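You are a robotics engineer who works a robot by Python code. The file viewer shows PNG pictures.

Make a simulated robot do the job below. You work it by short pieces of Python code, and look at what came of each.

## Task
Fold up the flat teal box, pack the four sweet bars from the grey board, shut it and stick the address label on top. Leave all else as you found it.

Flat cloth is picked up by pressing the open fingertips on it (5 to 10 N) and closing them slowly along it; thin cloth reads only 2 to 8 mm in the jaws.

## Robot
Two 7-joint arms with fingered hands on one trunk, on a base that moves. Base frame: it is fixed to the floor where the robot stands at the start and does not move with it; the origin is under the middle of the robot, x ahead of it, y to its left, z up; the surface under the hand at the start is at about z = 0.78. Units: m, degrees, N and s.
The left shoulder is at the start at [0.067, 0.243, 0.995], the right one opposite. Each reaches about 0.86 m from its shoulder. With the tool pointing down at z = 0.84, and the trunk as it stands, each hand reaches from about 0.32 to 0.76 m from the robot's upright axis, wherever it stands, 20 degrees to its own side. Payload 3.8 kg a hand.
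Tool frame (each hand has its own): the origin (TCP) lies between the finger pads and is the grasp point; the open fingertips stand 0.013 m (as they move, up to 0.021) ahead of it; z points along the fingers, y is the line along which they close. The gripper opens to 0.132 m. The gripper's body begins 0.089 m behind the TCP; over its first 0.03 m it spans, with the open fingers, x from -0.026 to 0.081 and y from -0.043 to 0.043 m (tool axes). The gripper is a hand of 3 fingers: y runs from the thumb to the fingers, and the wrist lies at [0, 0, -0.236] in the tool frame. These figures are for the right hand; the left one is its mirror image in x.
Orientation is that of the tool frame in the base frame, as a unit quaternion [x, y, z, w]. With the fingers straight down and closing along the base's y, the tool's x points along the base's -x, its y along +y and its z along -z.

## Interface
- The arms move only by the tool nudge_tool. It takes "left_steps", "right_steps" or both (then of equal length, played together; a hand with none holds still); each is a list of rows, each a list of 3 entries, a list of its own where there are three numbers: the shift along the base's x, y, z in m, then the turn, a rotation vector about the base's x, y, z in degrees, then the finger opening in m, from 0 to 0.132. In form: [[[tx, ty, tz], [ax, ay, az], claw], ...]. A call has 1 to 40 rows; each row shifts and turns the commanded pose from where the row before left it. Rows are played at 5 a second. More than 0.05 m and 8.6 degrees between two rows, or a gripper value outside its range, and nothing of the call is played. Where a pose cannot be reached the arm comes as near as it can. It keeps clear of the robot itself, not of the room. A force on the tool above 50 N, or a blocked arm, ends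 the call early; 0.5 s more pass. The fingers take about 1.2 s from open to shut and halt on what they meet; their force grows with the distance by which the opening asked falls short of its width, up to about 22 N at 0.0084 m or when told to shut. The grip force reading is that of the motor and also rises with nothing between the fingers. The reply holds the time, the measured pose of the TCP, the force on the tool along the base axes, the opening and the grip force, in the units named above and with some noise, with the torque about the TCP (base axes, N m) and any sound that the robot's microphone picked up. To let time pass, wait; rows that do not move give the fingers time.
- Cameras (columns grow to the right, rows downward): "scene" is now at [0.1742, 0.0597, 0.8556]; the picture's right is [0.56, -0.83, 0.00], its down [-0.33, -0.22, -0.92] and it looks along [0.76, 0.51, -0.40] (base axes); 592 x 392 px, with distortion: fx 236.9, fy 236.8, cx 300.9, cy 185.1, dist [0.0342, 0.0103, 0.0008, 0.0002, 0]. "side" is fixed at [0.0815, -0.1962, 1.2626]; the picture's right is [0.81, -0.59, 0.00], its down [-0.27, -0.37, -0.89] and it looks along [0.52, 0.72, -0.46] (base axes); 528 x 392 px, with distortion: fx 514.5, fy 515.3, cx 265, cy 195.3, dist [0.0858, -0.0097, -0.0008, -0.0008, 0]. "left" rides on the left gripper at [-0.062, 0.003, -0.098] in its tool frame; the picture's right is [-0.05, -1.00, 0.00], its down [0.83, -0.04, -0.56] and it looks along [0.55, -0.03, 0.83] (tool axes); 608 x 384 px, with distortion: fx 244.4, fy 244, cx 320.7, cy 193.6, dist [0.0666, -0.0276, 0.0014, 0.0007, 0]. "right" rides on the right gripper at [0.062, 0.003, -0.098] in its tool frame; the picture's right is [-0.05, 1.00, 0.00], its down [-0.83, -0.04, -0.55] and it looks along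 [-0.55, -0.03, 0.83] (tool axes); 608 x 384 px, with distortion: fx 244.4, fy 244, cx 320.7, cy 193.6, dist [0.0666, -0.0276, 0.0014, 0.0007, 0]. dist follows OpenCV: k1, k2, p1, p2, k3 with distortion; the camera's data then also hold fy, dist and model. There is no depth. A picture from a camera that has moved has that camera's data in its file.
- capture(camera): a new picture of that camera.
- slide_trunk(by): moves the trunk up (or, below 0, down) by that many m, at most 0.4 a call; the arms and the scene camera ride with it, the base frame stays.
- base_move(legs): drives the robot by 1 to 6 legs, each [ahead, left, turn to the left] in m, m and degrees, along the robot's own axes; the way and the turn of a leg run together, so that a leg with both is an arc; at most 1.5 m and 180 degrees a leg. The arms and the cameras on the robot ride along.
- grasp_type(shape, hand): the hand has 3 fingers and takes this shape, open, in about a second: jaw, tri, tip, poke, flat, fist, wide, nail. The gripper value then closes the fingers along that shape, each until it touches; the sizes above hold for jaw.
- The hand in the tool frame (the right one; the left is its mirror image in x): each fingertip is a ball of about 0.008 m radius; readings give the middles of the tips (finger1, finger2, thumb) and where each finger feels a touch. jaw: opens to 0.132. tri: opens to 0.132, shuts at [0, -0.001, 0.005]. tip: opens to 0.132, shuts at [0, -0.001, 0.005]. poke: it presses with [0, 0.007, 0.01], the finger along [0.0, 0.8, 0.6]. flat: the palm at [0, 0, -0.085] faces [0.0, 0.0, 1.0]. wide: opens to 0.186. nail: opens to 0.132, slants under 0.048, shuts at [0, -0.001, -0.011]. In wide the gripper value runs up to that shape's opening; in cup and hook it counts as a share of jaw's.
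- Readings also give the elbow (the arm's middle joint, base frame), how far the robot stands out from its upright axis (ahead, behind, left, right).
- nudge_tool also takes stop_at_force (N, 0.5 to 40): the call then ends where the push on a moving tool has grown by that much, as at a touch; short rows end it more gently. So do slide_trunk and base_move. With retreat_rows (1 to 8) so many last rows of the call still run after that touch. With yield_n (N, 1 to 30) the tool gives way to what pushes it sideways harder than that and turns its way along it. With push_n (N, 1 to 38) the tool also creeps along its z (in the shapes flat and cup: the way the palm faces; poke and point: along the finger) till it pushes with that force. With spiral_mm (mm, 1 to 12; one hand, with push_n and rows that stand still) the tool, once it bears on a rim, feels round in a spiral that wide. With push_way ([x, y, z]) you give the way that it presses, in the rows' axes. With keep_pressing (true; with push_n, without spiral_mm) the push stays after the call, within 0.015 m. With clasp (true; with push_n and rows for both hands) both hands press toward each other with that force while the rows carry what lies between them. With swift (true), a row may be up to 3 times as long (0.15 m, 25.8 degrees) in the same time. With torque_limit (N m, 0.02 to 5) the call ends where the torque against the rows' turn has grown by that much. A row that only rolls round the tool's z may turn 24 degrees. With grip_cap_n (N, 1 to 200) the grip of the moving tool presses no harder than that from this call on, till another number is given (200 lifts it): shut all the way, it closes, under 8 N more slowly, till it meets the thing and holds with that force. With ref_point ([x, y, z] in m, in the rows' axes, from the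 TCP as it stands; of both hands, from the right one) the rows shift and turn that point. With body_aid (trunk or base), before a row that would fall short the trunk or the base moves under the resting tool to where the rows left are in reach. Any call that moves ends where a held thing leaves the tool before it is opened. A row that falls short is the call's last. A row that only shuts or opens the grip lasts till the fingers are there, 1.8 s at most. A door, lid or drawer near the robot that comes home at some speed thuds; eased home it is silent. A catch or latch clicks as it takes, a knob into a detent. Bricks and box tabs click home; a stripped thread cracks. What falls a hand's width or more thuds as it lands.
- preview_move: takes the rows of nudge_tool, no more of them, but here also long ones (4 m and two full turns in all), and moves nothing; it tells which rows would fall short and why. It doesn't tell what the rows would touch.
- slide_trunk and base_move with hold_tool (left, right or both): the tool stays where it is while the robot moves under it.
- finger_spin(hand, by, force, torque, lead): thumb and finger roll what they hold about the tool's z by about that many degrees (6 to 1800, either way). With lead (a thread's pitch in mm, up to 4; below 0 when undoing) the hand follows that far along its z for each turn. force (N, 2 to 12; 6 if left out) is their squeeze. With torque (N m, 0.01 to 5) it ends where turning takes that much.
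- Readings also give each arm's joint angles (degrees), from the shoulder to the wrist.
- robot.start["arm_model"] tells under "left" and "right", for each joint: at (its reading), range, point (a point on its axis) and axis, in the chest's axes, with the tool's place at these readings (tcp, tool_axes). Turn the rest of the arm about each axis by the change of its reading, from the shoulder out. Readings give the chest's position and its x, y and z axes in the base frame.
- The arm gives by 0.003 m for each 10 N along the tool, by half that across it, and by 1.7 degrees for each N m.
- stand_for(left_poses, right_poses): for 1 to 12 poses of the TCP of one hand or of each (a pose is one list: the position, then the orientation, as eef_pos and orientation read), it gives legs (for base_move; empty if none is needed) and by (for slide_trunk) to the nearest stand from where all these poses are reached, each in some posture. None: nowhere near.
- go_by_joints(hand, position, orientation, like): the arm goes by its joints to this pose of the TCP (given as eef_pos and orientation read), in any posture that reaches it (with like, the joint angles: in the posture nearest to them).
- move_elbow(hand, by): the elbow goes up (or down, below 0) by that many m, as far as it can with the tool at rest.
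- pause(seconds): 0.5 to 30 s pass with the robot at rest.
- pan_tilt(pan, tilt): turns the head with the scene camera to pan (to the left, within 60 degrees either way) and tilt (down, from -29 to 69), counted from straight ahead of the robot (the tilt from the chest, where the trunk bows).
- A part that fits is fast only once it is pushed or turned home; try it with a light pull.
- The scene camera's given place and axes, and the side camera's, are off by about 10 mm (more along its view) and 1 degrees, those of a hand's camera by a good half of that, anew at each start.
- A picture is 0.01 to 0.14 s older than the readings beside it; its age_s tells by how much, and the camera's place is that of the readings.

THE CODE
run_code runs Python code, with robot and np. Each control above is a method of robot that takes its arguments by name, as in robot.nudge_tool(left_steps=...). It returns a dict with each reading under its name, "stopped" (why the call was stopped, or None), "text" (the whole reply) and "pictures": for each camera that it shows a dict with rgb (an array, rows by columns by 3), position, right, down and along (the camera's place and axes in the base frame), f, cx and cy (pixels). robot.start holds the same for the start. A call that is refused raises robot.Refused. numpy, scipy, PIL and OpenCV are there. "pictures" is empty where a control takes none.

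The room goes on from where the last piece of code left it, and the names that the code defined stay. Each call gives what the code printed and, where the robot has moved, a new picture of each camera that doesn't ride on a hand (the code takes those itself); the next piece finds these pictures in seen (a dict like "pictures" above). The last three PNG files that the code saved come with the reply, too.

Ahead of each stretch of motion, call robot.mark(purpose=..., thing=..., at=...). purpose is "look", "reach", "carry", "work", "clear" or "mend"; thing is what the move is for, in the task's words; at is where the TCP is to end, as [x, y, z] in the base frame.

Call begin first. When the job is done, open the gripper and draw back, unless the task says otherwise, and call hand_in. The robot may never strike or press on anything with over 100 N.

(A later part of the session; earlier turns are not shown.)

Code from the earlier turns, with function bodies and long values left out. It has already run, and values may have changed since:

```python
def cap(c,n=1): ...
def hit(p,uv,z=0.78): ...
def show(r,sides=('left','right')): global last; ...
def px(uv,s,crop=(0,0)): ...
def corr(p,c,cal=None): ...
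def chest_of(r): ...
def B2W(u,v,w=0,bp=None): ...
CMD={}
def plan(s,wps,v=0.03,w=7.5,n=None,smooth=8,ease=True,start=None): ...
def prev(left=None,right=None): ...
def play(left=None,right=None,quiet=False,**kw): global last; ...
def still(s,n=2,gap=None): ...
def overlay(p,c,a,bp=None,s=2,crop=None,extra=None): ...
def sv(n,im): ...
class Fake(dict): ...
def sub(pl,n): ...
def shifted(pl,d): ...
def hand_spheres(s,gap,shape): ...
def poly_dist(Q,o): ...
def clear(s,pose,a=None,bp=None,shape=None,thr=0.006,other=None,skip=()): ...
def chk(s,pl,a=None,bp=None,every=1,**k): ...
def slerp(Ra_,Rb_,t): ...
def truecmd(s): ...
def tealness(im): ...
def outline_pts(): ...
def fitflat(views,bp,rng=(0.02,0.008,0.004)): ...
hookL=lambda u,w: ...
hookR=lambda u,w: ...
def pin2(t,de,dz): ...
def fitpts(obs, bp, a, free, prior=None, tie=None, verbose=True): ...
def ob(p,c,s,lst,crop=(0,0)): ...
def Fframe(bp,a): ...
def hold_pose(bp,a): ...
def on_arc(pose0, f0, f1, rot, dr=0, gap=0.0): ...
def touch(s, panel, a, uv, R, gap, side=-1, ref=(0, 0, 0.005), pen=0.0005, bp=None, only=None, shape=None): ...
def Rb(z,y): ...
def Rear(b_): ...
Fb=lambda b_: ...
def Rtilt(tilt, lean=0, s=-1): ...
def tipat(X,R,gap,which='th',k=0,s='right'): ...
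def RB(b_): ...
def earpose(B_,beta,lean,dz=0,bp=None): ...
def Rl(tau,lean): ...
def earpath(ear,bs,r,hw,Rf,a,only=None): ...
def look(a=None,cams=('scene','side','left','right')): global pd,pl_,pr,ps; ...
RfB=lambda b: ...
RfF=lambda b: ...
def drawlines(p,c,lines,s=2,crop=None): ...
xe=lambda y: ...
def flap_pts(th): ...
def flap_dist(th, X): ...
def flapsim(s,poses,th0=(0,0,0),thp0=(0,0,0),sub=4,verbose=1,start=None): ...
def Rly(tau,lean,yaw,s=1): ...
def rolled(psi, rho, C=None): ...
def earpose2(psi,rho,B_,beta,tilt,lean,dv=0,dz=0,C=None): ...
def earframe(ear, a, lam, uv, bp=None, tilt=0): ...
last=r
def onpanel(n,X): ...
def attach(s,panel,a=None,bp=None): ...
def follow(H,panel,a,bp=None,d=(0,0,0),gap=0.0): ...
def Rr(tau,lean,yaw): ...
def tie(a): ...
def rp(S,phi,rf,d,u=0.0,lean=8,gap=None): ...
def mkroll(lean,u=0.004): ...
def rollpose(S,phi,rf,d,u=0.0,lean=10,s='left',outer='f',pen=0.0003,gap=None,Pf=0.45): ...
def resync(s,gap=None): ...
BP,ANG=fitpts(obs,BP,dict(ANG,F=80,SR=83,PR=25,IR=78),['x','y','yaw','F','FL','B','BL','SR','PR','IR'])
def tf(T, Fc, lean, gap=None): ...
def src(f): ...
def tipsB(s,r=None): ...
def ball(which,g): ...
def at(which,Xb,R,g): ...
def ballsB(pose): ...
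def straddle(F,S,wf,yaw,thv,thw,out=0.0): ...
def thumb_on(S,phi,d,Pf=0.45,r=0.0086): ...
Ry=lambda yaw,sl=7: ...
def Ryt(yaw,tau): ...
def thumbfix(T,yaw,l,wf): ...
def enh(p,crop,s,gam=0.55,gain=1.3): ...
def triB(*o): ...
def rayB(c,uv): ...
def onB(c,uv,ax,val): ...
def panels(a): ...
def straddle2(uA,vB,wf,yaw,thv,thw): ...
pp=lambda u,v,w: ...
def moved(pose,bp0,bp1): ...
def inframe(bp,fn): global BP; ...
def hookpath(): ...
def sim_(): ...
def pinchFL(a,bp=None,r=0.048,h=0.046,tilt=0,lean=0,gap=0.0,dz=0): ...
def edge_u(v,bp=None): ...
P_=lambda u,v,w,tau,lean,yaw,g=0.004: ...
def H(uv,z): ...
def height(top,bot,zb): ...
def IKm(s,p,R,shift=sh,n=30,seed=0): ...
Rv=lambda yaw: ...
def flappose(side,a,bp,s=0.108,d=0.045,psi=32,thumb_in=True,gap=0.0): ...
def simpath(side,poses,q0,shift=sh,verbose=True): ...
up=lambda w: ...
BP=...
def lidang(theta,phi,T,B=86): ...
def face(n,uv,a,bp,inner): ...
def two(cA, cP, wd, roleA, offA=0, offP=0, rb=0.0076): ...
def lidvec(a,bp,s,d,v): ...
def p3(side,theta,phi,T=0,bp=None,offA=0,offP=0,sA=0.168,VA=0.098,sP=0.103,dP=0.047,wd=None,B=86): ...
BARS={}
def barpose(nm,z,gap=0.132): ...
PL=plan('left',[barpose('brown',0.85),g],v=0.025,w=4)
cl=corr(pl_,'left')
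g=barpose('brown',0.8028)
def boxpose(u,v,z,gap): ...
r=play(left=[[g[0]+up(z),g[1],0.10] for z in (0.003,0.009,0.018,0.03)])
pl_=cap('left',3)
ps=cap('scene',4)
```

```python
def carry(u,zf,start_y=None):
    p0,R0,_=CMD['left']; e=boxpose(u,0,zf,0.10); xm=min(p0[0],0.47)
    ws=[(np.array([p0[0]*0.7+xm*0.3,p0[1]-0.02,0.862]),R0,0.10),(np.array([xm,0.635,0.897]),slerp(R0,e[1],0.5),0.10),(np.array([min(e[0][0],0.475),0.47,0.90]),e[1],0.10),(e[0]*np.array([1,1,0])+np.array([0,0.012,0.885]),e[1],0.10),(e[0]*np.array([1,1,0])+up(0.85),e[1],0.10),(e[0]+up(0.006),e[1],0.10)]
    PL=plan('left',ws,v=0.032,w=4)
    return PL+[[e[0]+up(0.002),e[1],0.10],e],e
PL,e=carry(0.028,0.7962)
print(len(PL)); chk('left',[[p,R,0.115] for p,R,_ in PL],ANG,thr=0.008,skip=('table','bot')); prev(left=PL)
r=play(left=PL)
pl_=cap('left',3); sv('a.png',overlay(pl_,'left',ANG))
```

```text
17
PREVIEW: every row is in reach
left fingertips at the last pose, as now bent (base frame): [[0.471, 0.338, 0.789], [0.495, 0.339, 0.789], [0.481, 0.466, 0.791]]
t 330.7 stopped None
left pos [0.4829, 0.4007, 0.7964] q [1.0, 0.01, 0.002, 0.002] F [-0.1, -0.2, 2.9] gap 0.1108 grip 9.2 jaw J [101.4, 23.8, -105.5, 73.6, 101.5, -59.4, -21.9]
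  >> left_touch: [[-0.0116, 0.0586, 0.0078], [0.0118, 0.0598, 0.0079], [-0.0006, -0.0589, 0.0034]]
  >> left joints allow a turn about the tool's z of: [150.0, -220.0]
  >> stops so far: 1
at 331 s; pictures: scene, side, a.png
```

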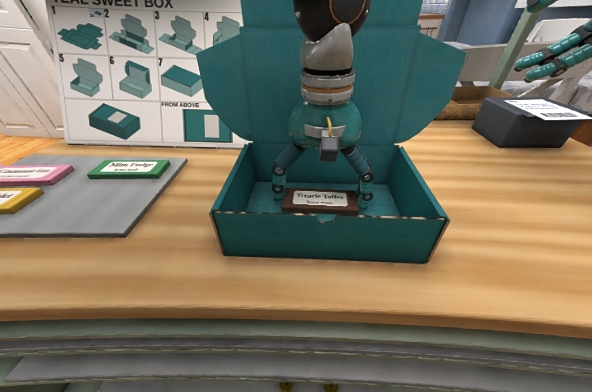

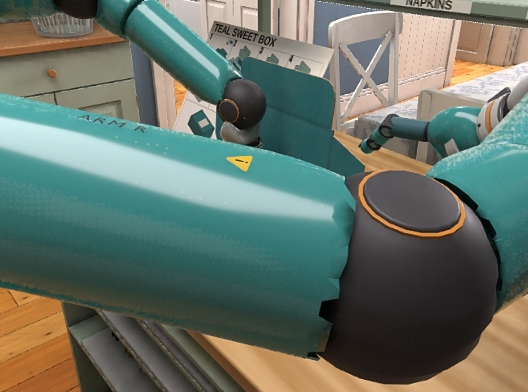

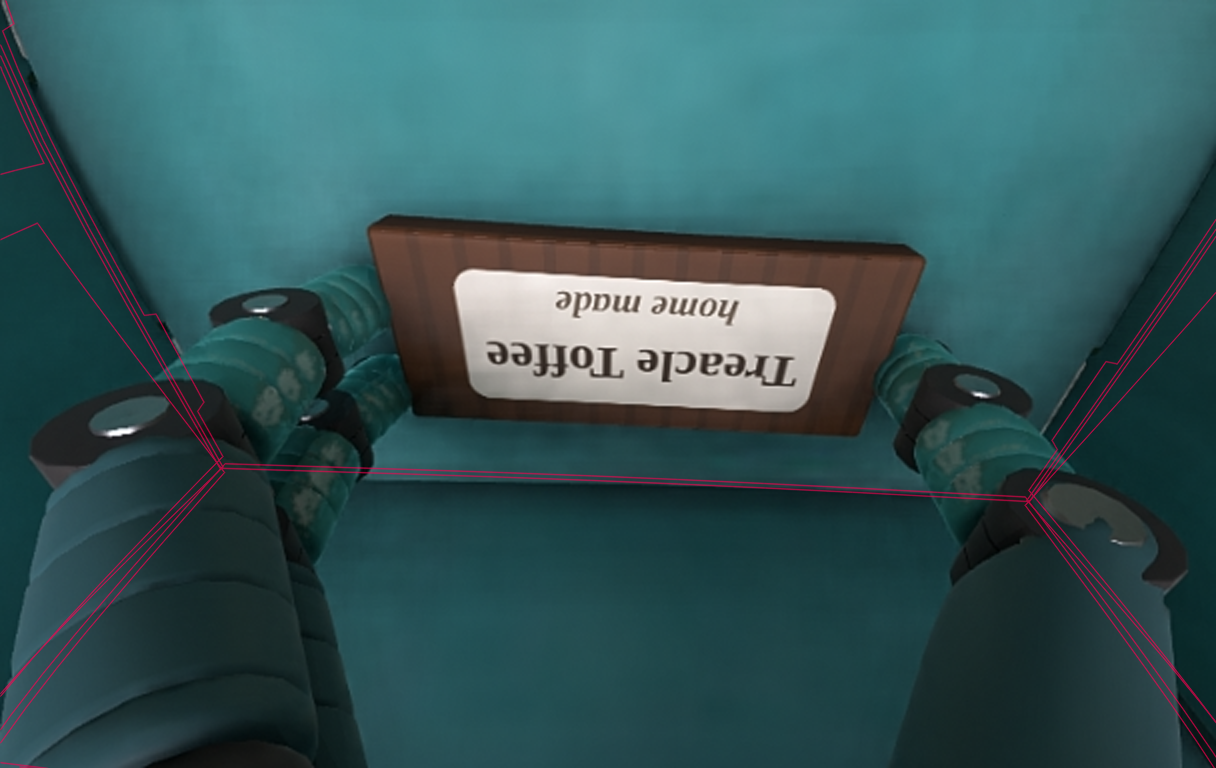

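```python
def fetch(nm,dy=0.001):
    p0,R0,_=CMD['left']; g=barpose(nm,0.8065); g[0][1]+=dy; xm=min(g[0][0],0.47)
    st=[[p0+up(0.001),R0,0.122],[p0+up(0.003),R0,0.132]]
    ws=[(p0*np.array([1,1,0])+up(0.85),R0,0.132),(p0*np.array([1,1,0])+np.array([-0.002,0.012,0.885]),R0,0.132),(np.array([min(p0[0],0.475),0.47,0.90]),R0,0.132),(np.array([xm,0.635,0.895]),slerp(R0,g[1],0.6),0.132),
        (np.array([g[0][0],g[0][1]-0.012,0.858]),g[1],0.132),(g[0]*np.array([1,1,0])+up(0.83),g[1],0.132),g]
    return st,plan('left',ws,v=0.036,w=4,start=st[-1]),g
st,PL,g=fetch('green')
print(len(PL)); chk('left',PL,ANG,thr=0.008,skip=('table','bot')); prev(left=st+PL)
robot.mark(purpose='clear',thing='brown sweet bar',at=st[-1][0].round(3).tolist())
r=play(left=st,quiet=True)
robot.mark(purpose='reach',thing='green sweet bar',at=[round(g[0][0],3),round(g[0][1],3),0.803])
r=play(left=PL,quiet=True)
pl_=cap('left',3); cl=corr(pl_,'left'); sv('a.png',enh(pl_,(0,0,608,384),2,0.8,1.15))
show(r,('left',))
```

```text
15
PREVIEW: every row is in reach
left fingertips at the last pose, as now bent (base frame): [[0.529, 0.678, 0.8], [0.553, 0.68, 0.8], [0.529, 0.805, 0.802]]
t 335.1 stopped None
left pos [0.5355, 0.7424, 0.8069] q [0.999, 0.043, 0.002, -0.002] F [-0.4, -0.1, 0.3] gap 0.1321 grip 0.1 jaw J [91.7, 60.3, -105.8, 72.5, 106.3, -58.5, -59.0]
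  >> left joints allow a turn about the tool's z of: [110.0, -240.0]
  >> stops so far: 1
at 335 s; pictures: scene, side, a.png
```

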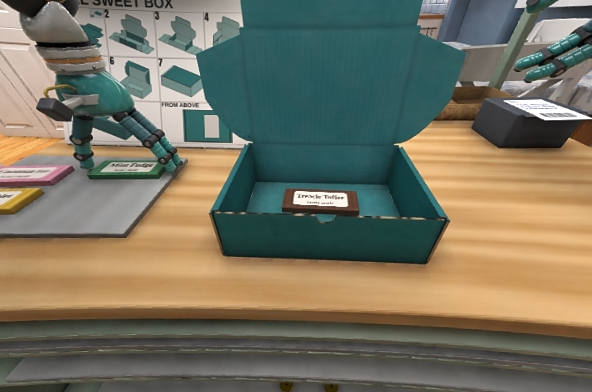

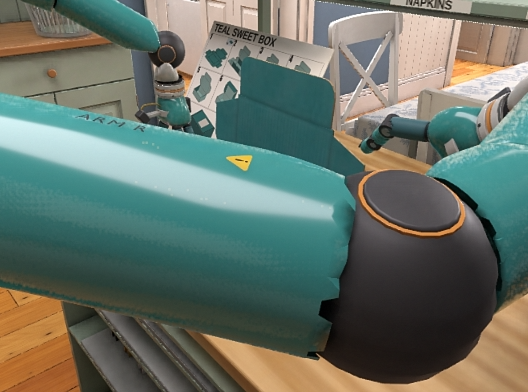

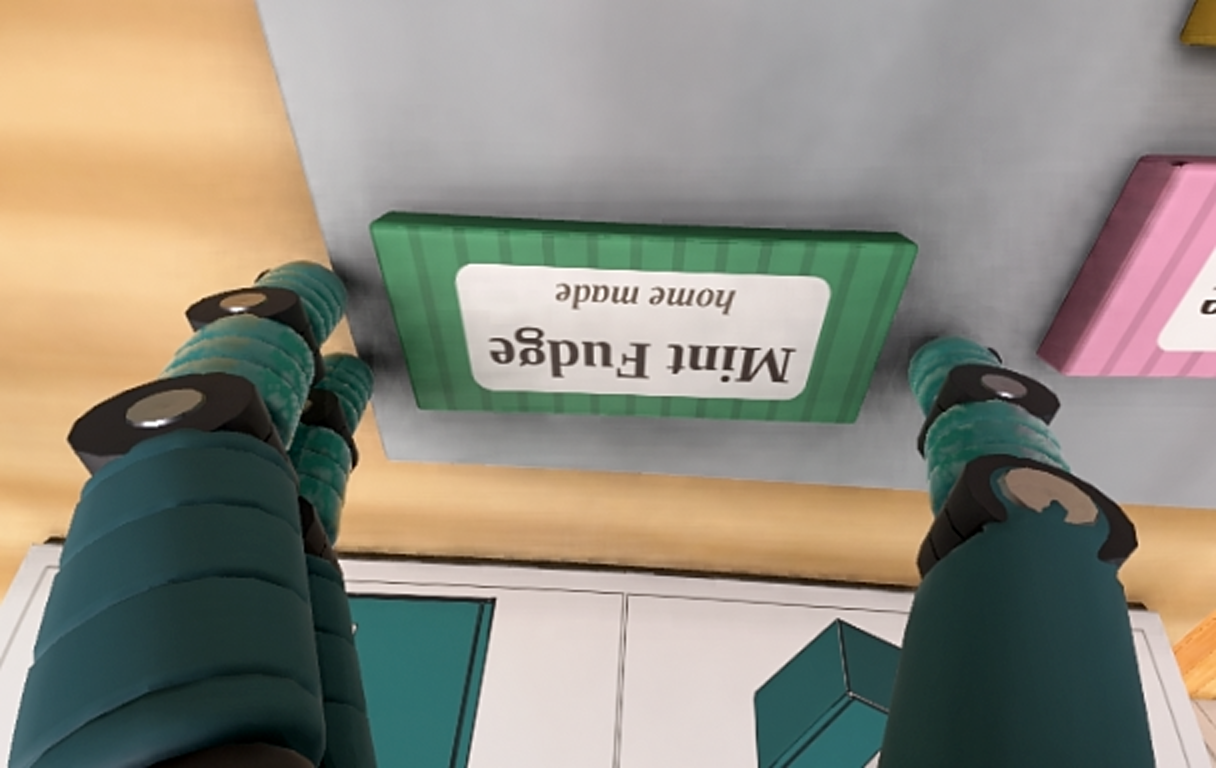

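```python
def pick(nm,u,zf,dxy=(0,0),zg=0.8025):
    p0,R0,_=CMD['left']; pg=np.array([p0[0]+dxy[0],p0[1]+dxy[1],zg])
    r=play(left=[[pg+up(0.001),R0,0.132],[pg,R0,0.132]],quiet=True)
    print('down',r['left_eef_pos'],r['left_contact_force'],r.get('left_touch'))
    r=play(left=[[pg,R0,0.10],[pg,R0,0.10]],grip_cap_n=9)
    if not (0.105<r['left_finger_gap']<0.118 and r['left_grasp_force']>5): print('BAD GRIP'); return False
    robot.mark(purpose='carry',thing=nm+' sweet bar',at=boxpose(u,0,zf,0.1)[0].round(3).tolist())
    r=play(left=[[pg+up(z),R0,0.10] for z in (0.003,0.010,0.02)])
    ok=0.105<r['left_finger_gap']<0.116 and r['left_grasp_force']>5 and not r['stopped']
    return ok
if pick('green',-0.026,0.797):
    PL,e=carry(-0.026,0.797)
    chk('left',[[p,R,0.115] for p,R,_ in PL],ANG,thr=0.008,skip=('table','bot'))
    r=play(left=PL)
pl_=cap('left',3); sv('a.png',overlay(pl_,'left',ANG))
```

```text
down [0.5356, 0.741, 0.803] [0.8, -0.3, 1.8] [[-0.0122, 0.0732, 0.0121], [0.0109, 0.0742, 0.0131], [0.0, -0.0754, 0.0128]]
t 336.9 stopped None
left pos [0.5347, 0.7405, 0.8034] q [0.999, 0.043, 0.003, 0.0] F [-0.4, -0.5, 3.4] gap 0.1116 grip 9.2 jaw J [91.3, 60.0, -105.6, 72.3, 106.3, -58.2, -59.0]
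  >> left_mean force: [0.02, -0.19, 2.45]
  >> left_touch: [[-0.0126, 0.0648, 0.0122], [0.0108, 0.0611, 0.0087], [0.0002, -0.0598, 0.0046]]
  >> right_mean force: [0.1, -0.08, 0.01]
  >> left joints allow a turn about the tool's z of: [110.0, -240.0]
  >> stops so far: 1
t 337.9 stopped None
left pos [0.5338, 0.7413, 0.8234] q [0.999, 0.043, 0.002, -0.002] F [-0.8, -0.5, -0.6] gap 0.1088 grip 9.2 jaw J [94.4, 61.6, -107.2, 74.5, 107.2, -59.1, -58.4]
  >> left_touch: [[-0.012, 0.0549, 0.0053], [0.0107, 0.055, 0.0048], [-0.0005, -0.0608, 0.0041]]
  >> left joints allow a turn about the tool's z of: [110.0, -240.0]
  >> stops so far: 1
t 341.7 stopped None
left pos [0.4292, 0.3979, 0.7963] q [1.0, 0.008, 0.0, 0.002] F [0.5, 0.4, 0.9] gap 0.1088 grip 9.0 jaw J [103.2, 26.6, -106.8, 87.5, 96.4, -56.8, -9.8]
  >> left_touch: [[-0.0118, 0.0544, 0.0046], [0.0108, 0.0546, 0.0051], [-0.0007, -0.0606, 0.0049]]
  >> left joints allow a turn about the tool's z of: [160.0, -210.0]
  >> stops so far: 1
at 342 s; pictures: scene, side, a.png
```

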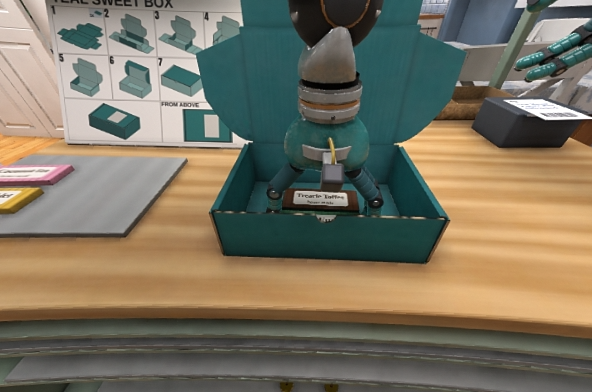

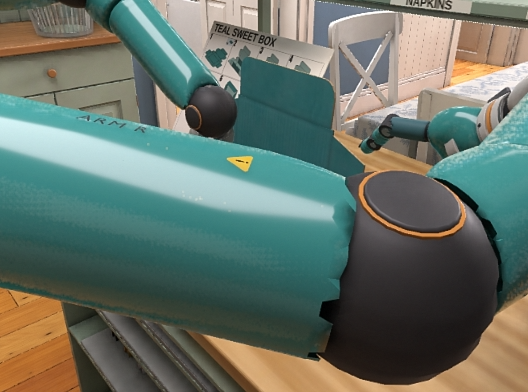

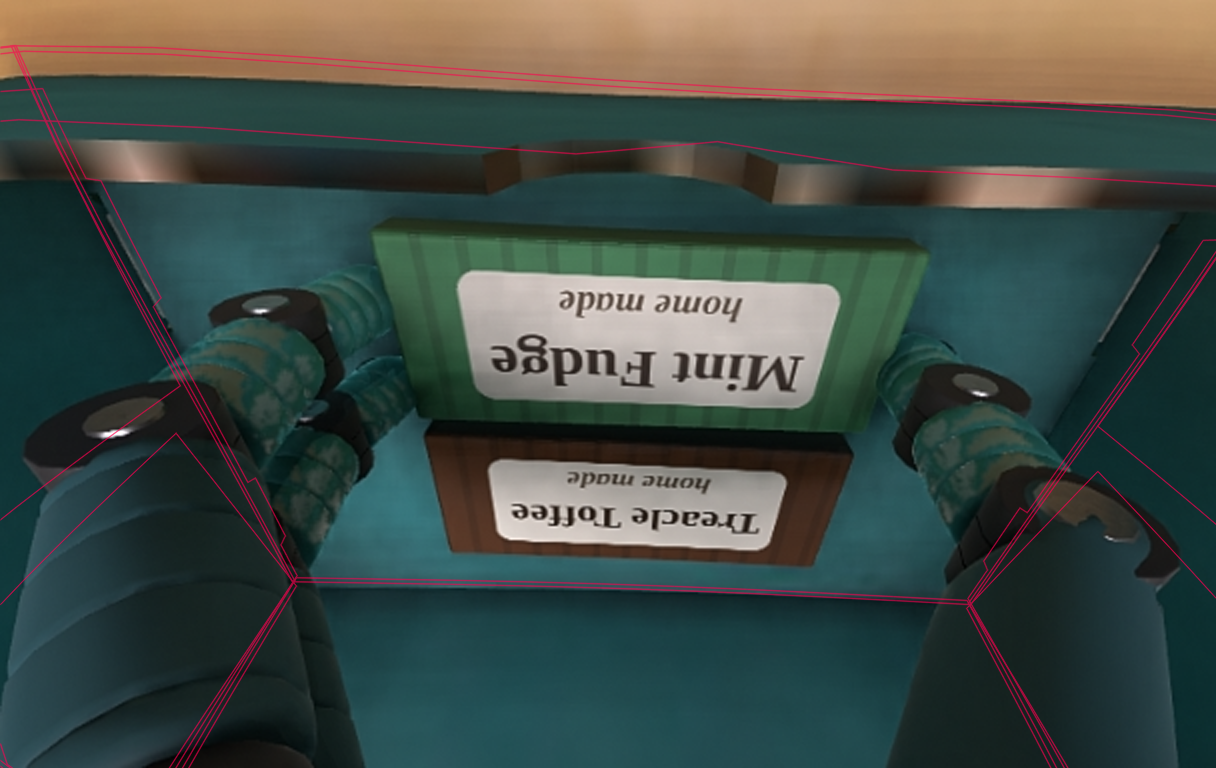

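```python
def fetch(nm,dy=0.001):
    p0,R0,_=CMD['left']; g=barpose(nm,0.8075); g[0][1]+=dy; xm=min(g[0][0],0.47)
    st=[[p0+up(0.001),R0,0.122],[p0+up(0.003),R0,0.132]]
    ws=[(p0*np.array([1,1,0])+up(0.85),R0,0.132),(p0*np.array([1,1,0])+np.array([-0.002,0.012,0.885]),R0,0.132),(np.array([min(p0[0],0.475),0.47,0.90]),R0,0.132),(np.array([xm,0.66,0.895]),slerp(R0,g[1],0.6),0.132),
        (np.array([g[0][0],g[0][1]-0.03,0.858]),g[1],0.132),(g[0]*np.array([1,1,0])+up(0.83),g[1],0.132),g]
    return st,plan('left',ws,v=0.04,w=4,start=st[-1]),g
def gofetch(prevname,nm):
    global pl_,cl
    st,PL,g=fetch(nm)
    chk('left',PL,ANG,thr=0.008,skip=('table','bot')); pv=prev(left=st+PL)
    if 'every row is in reach' not in pv['text']: return
    robot.mark(purpose='clear',thing=prevname+' sweet bar',at=st[-1][0].round(3).tolist())
    r=play(left=st,quiet=True)
    robot.mark(purpose='reach',thing=nm+' sweet bar',at=[round(g[0][0],3),round(g[0][1],3),0.803])
    r=play(left=PL)
    pl_=cap('left',3); cl=corr(pl_,'left'); sv('a.png',enh(pl_,(0,0,608,384),2,0.8,1.15))
gofetch('green','yellow')
```

```text
PREVIEW: every row is in reach
left fingertips at the last pose, as now bent (base frame): [[0.431, 0.825, 0.802], [0.455, 0.827, 0.802], [0.429, 0.952, 0.802]]
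t 346.5 stopped None
left pos [0.4363, 0.886, 0.8055] q [0.998, 0.058, 0.001, 0.002] F [0.7, 0.5, 0.0] gap 0.132 grip 0.1 jaw J [89.3, 82.7, -112.5, 84.8, 107.7, -51.3, -71.0]
  >> left joints allow a turn about the tool's z of: [100.0, -250.0]
  >> stops so far: 1
at 346 s; pictures: scene, side, a.png
```

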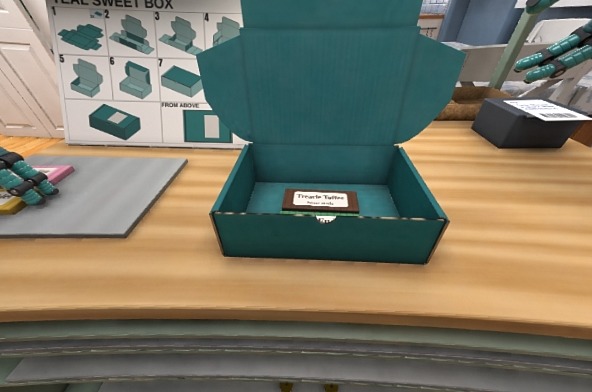

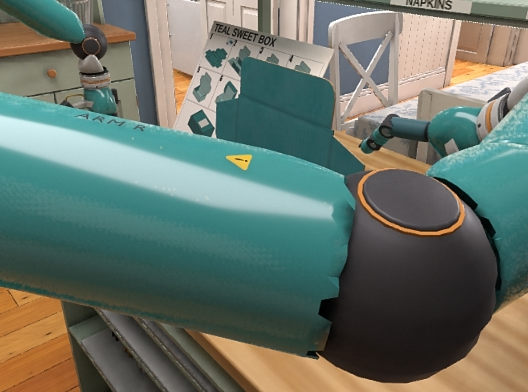

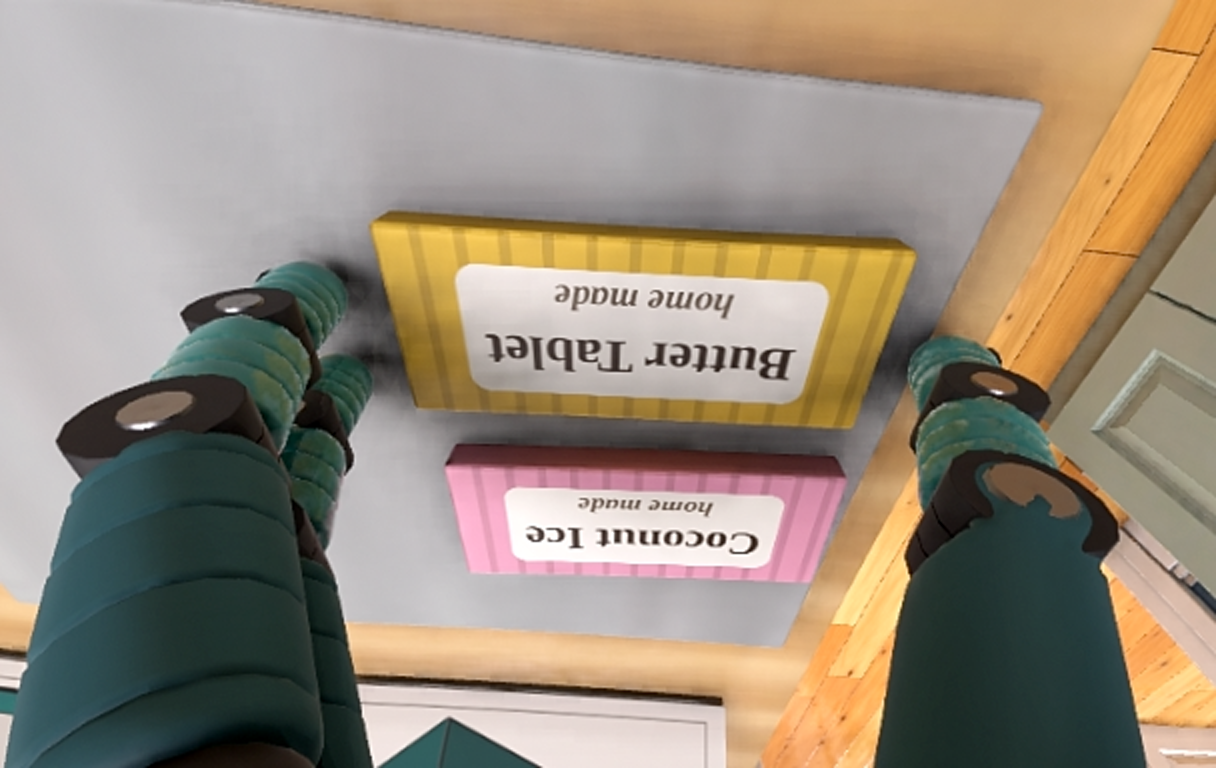

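```python
def carry(u,zf):
    p0,R0,_=CMD['left']; e=boxpose(u,0.0,zf,0.10); xm=min(p0[0],0.47)
    ws=[(np.array([p0[0]*0.7+xm*0.3,p0[1]-0.04,0.858]),R0,0.10),(np.array([xm,0.645,0.897]),slerp(R0,e[1],0.5),0.10),(np.array([min(e[0][0],0.475),0.47,0.90]),e[1],0.10),(e[0]*np.array([1,1,0])+np.array([0,0.012,0.885]),e[1],0.10),(e[0]*np.array([1,1,0])+up(0.85),e[1],0.10),(e[0]+up(0.006),e[1],0.10)]
    PL=plan('left',ws,v=0.034,w=4)
    return PL+[[e[0]+up(0.002),e[1],0.10],e],e
if pick('yellow',0.028,0.8055,dxy=(0,-0.0005),zg=0.8035):
    PL,e=carry(0.028,0.8052)
    chk('left',[[p,R,0.115] for p,R,_ in PL],ANG,thr=0.008,skip=('table','bot'))
    r=play(left=PL)
pl_=cap('left',3); sv('a.png',overlay(pl_,'left',ANG))
```

```text
down [0.4363, 0.8856, 0.8037] [-0.3, 0.5, 0.3] [None, None, [0.0005, -0.0749, 0.0134]]
t 348.0 stopped None
left pos [0.4363, 0.8855, 0.8042] q [0.998, 0.057, 0.003, 0.0] F [-0.4, -1.3, 1.9] gap 0.1149 grip 9.1 jaw J [89.0, 82.4, -112.5, 84.8, 107.4, -51.0, -70.6]
  >> left_mean force: [-0.19, -0.25, 0.56]
  >> left_touch: [[-0.0113, 0.0584, 0.0071], [0.0115, 0.0586, 0.0054], [0.0006, -0.0571, 0.0043]]
  >> right_mean force: [-0.11, 0.04, 0.14]
  >> left joints allow a turn about the tool's z of: [100.0, -250.0]
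  >> stops so far: 1
t 349.1 stopped None
left pos [0.437, 0.885, 0.822] q [0.998, 0.058, 0.002, 0.002] F [0.5, -0.1, -1.1] gap 0.1121 grip 7.9 jaw J [90.8, 84.4, -111.7, 86.5, 107.0, -53.4, -70.3]
  >> left_touch: [[-0.0112, 0.0567, 0.0065], [0.0129, 0.0573, 0.0058], [0.0001, -0.0583, 0.0041]]
  >> left joints allow a turn about the tool's z of: [100.0, -250.0]
  >> stops so far: 1
t 353.5 stopped None
left pos [0.4813, 0.4005, 0.8067] q [1.0, 0.009, 0.002, 0.003] F [-1.3, 0.2, 5.7] gap 0.1121 grip 8.5 jaw J [102.5, 24.4, -105.2, 74.4, 102.3, -60.0, -21.9]
  >> left_touch: [[-0.011, 0.0567, 0.0061], [0.0117, 0.0574, 0.005], [0.0001, -0.0577, 0.0035]]
  >> left joints allow a turn about the tool's z of: [150.0, -220.0]
  >> stops so far: 1
at 354 s; pictures: scene, side, a.png
```

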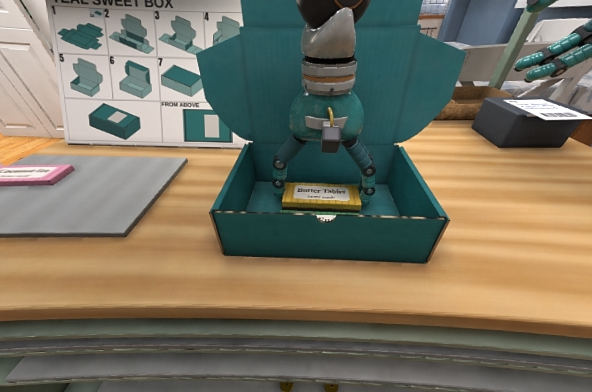

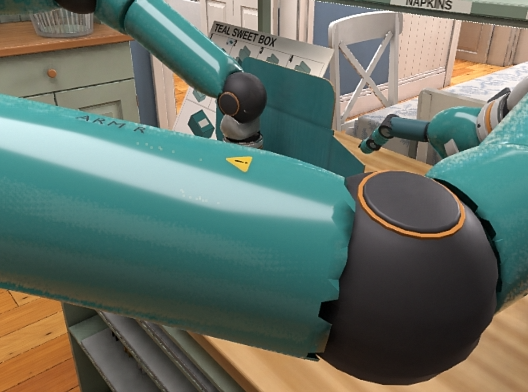

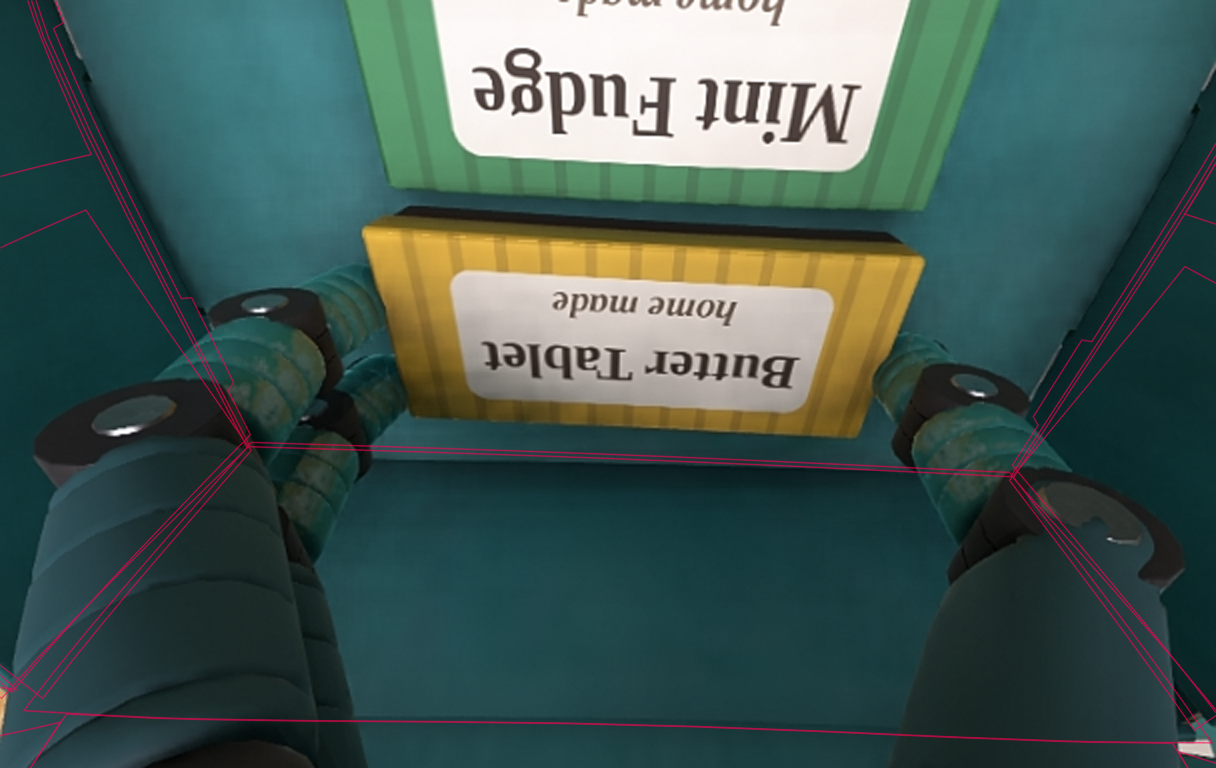

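```python
gofetch('yellow','pink')
```

```text
PREVIEW: every row is in reach
left fingertips at the last pose, as now bent (base frame): [[0.498, 0.834, 0.8], [0.522, 0.837, 0.8], [0.494, 0.963, 0.801]]
t 358.3 stopped None
left pos [0.5037, 0.8983, 0.8056] q [0.998, 0.06, 0.001, 0.0] F [0.6, 0.1, 0.6] gap 0.1317 grip 0.0 jaw J [85.9, 71.9, -106.5, 63.7, 114.4, -58.3, -80.9]
  >> left joints allow a turn about the tool's z of: [90.0, -260.0]
  >> stops so far: 1
at 358 s; pictures: scene, side, a.png
```

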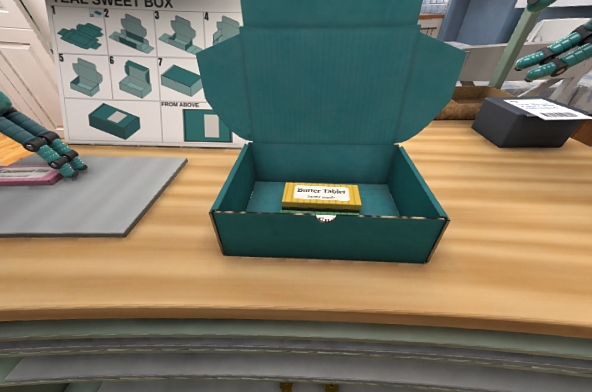

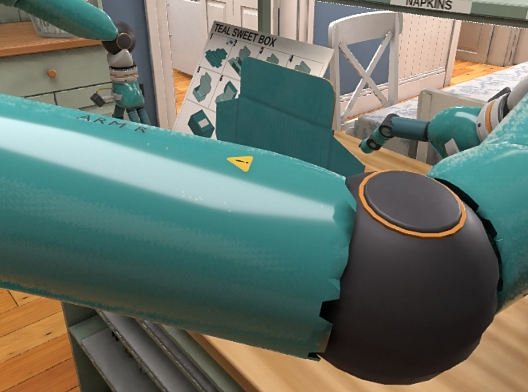

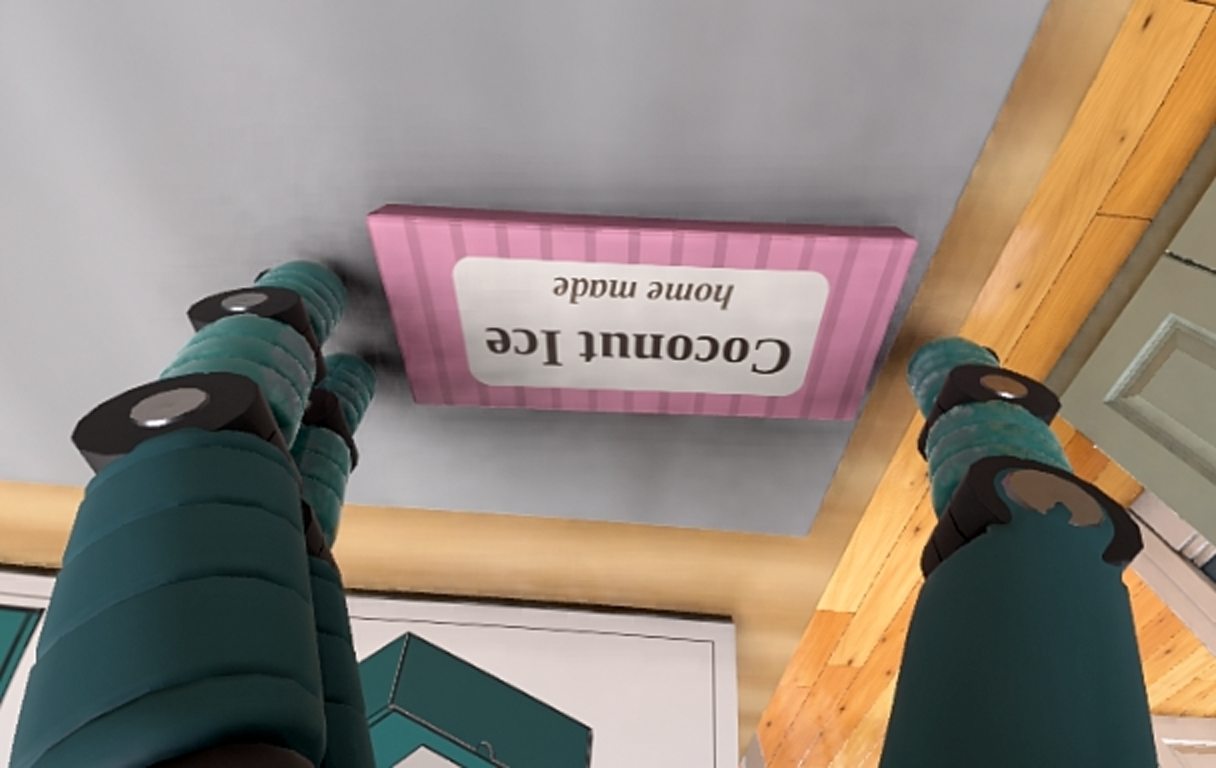

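```python
if pick('pink',-0.026,0.807,dxy=(-0.002,-0.0005),zg=0.804):
    PL,e=carry(-0.026,0.8066)
    chk('left',[[p,R,0.115] for p,R,_ in PL],ANG,thr=0.008,skip=('table','bot'))
    r=play(left=PL)
pl_=cap('left',3); sv('a.png',overlay(pl_,'left',ANG))
```

```text
down [0.4999, 0.898, 0.8034] [0.7, 0.2, 0.0] [None, [0.0114, 0.073, 0.013], None]
t 360.6 stopped None
left pos [0.5, 0.8977, 0.8038] q [0.998, 0.06, 0.001, 0.0] F [-0.1, 0.5, 1.5] gap 0.1132 grip 9.0 jaw J [85.7, 72.2, -106.4, 64.5, 114.2, -57.8, -80.5]
  >> left_mean force: [-0.13, 0.33, 1.45]
  >> left_touch: [[-0.0122, 0.062, 0.008], [0.0119, 0.0568, 0.006], [0.0006, -0.0581, 0.004]]
  >> right_mean force: [-0.02, -0.32, -0.07]
  >> left joints allow a turn about the tool's z of: [90.0, -260.0]
  >> stops so far: 1
t 361.6 stopped None
left pos [0.501, 0.8983, 0.8219] q [0.998, 0.06, 0.001, -0.001] F [0.4, -0.6, -0.1] gap 0.1132 grip 9.2 jaw J [87.6, 74.1, -106.0, 66.6, 113.1, -59.7, -79.4]
  >> left_touch: [[-0.0128, 0.0575, 0.006], [0.0111, 0.0572, 0.0067], [-0.0004, -0.058, 0.0039]]
  >> left joints allow a turn about the tool's z of: [90.0, -260.0]
  >> stops so far: 1
t 366.0 stopped None
left pos [0.4297, 0.3975, 0.8076] q [1.0, 0.012, 0.0, 0.001] F [-0.5, 0.6, 1.8] gap 0.1125 grip 9.4 jaw J [104.0, 27.0, -106.2, 88.0, 97.0, -57.9, -9.6]
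  >> left_touch: [[-0.0119, 0.0567, 0.0064], [0.0118, 0.0565, 0.0054], [-0.0009, -0.0586, 0.0027]]
  >> left joints allow a turn about the tool's z of: [160.0, -210.0]
  >> stops so far: 1
at 366 s; pictures: scene, side, a.png
```

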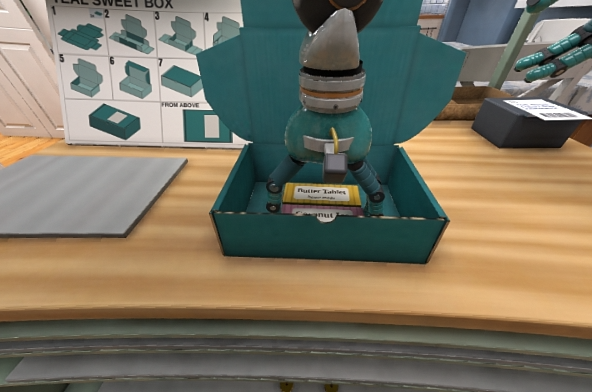

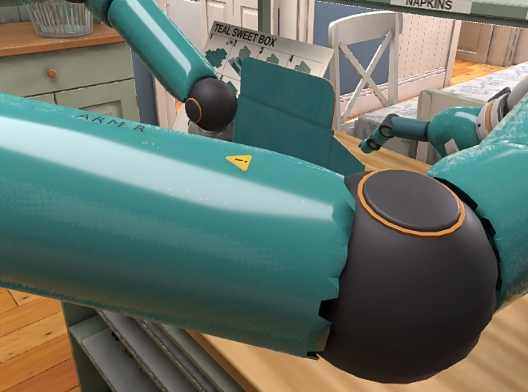

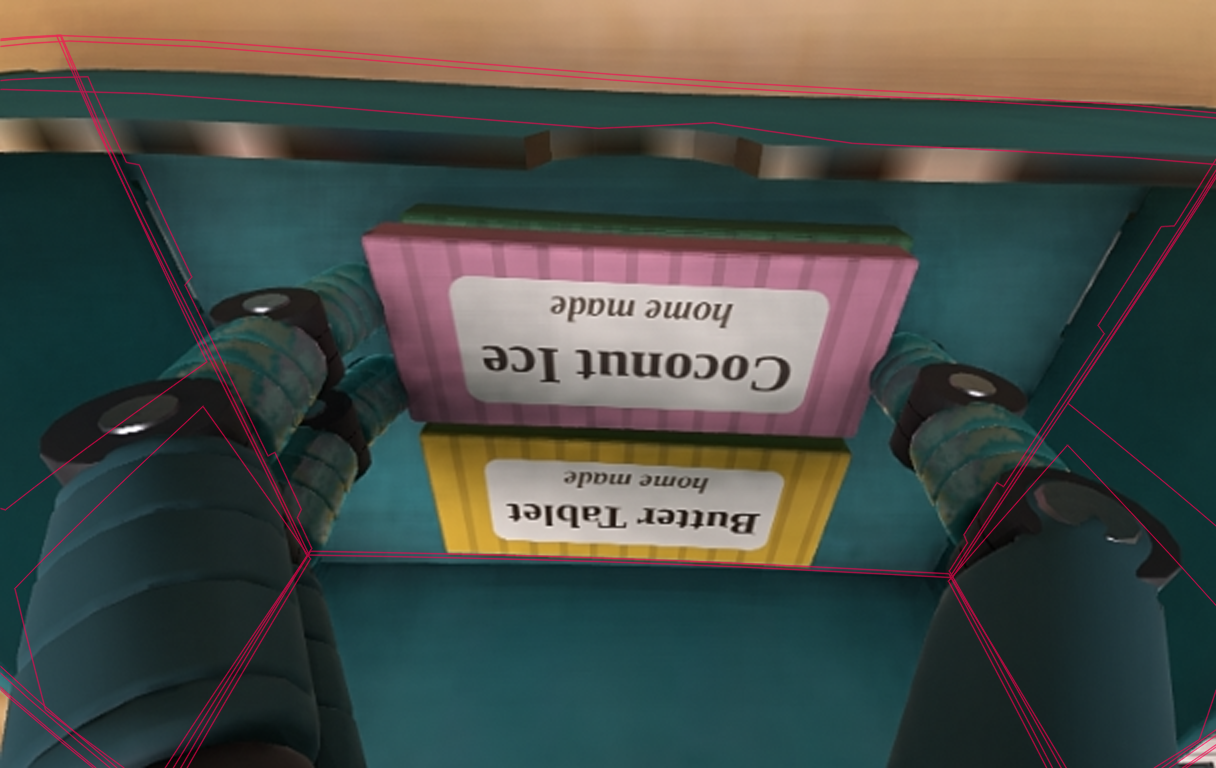

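```python
plB=pl_
p0,R0,_=CMD['left']
sL=p3('left',94,0,offA=0.013,offP=0.017); sR=p3('right',94,0,offA=0.013,offP=0.017)
wL=[sL[0]+np.array([0,0.052,0.008]),sL[1],sL[2]]; wR=[sR[0]+np.array([0,-0.052,0.008]),sR[1],sR[2]]
st=[[p0+up(0.001),R0,0.122],[p0+up(0.003),R0,0.132]]
ws=[(p0*np.array([1,1,0])+up(0.85),R0,0.132),(p0*np.array([1,1,0])+np.array([0,0.012,0.89]),R0,0.125),(np.array([0.44,0.49,0.945]),slerp(R0,wL[1],0.35),0.105),(np.array([0.48,0.578,0.99]),slerp(R0,wL[1],0.8),0.09),wL]
PL=plan('left',ws,v=0.03,w=6,start=st[-1])
PR=still('right',len(PL)-6)+plan('right',[wR],v=0.015,w=4,n=6)
A0={**ANG}
chk('left',PL,A0,thr=0.012,skip=('table','bot')); chk('right',PR,A0,thr=0.012); prev(left=st+PL,right=PR)
robot.mark(purpose='clear',thing='pink sweet bar',at=st[-1][0].round(3).tolist())
r=play(left=st,quiet=True)
robot.mark(purpose='reach',thing='dust flaps of the lid',at=wL[0].round(3).tolist())
r=play(left=PL,right=PR)
look()
```

```text
PREVIEW: every row is in reach
left fingertips at the last pose, as now bent (base frame): [[0.502, 0.546, 1.032], [0.523, 0.54, 1.043], [0.574, 0.618, 0.955]]
right fingertips at the last pose, as now bent (base frame): [[0.593, 0.196, 0.97], [0.573, 0.19, 0.959], [0.53, 0.252, 1.032]]
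t 370.1 stopped None
left pos [0.5435, 0.5856, 0.9997] q [0.876, -0.204, 0.154, 0.408] F [-0.3, -0.5, 0.1] gap 0.0888 grip 0.2 jaw J [83.5, 71.9, -75.3, 81.8, 144.9, -56.7, -108.2]
right pos [0.5566, 0.2168, 1.0009] q [0.873, 0.22, 0.148, -0.41] F [-0.5, 0.3, -0.8] gap 0.0888 grip 0.0 jaw J [67.9, 62.0, -44.2, 75.4, -56.3, 71.3, -99.6]
  >> left joints allow a turn about the tool's z of: [70.0, -290.0]
  >> right joints allow a turn about the tool's z of: [320.0, -70.0]
  >> stops so far: 1
at 370 s; pictures: scene, side, a.png, c.png, b.png
```

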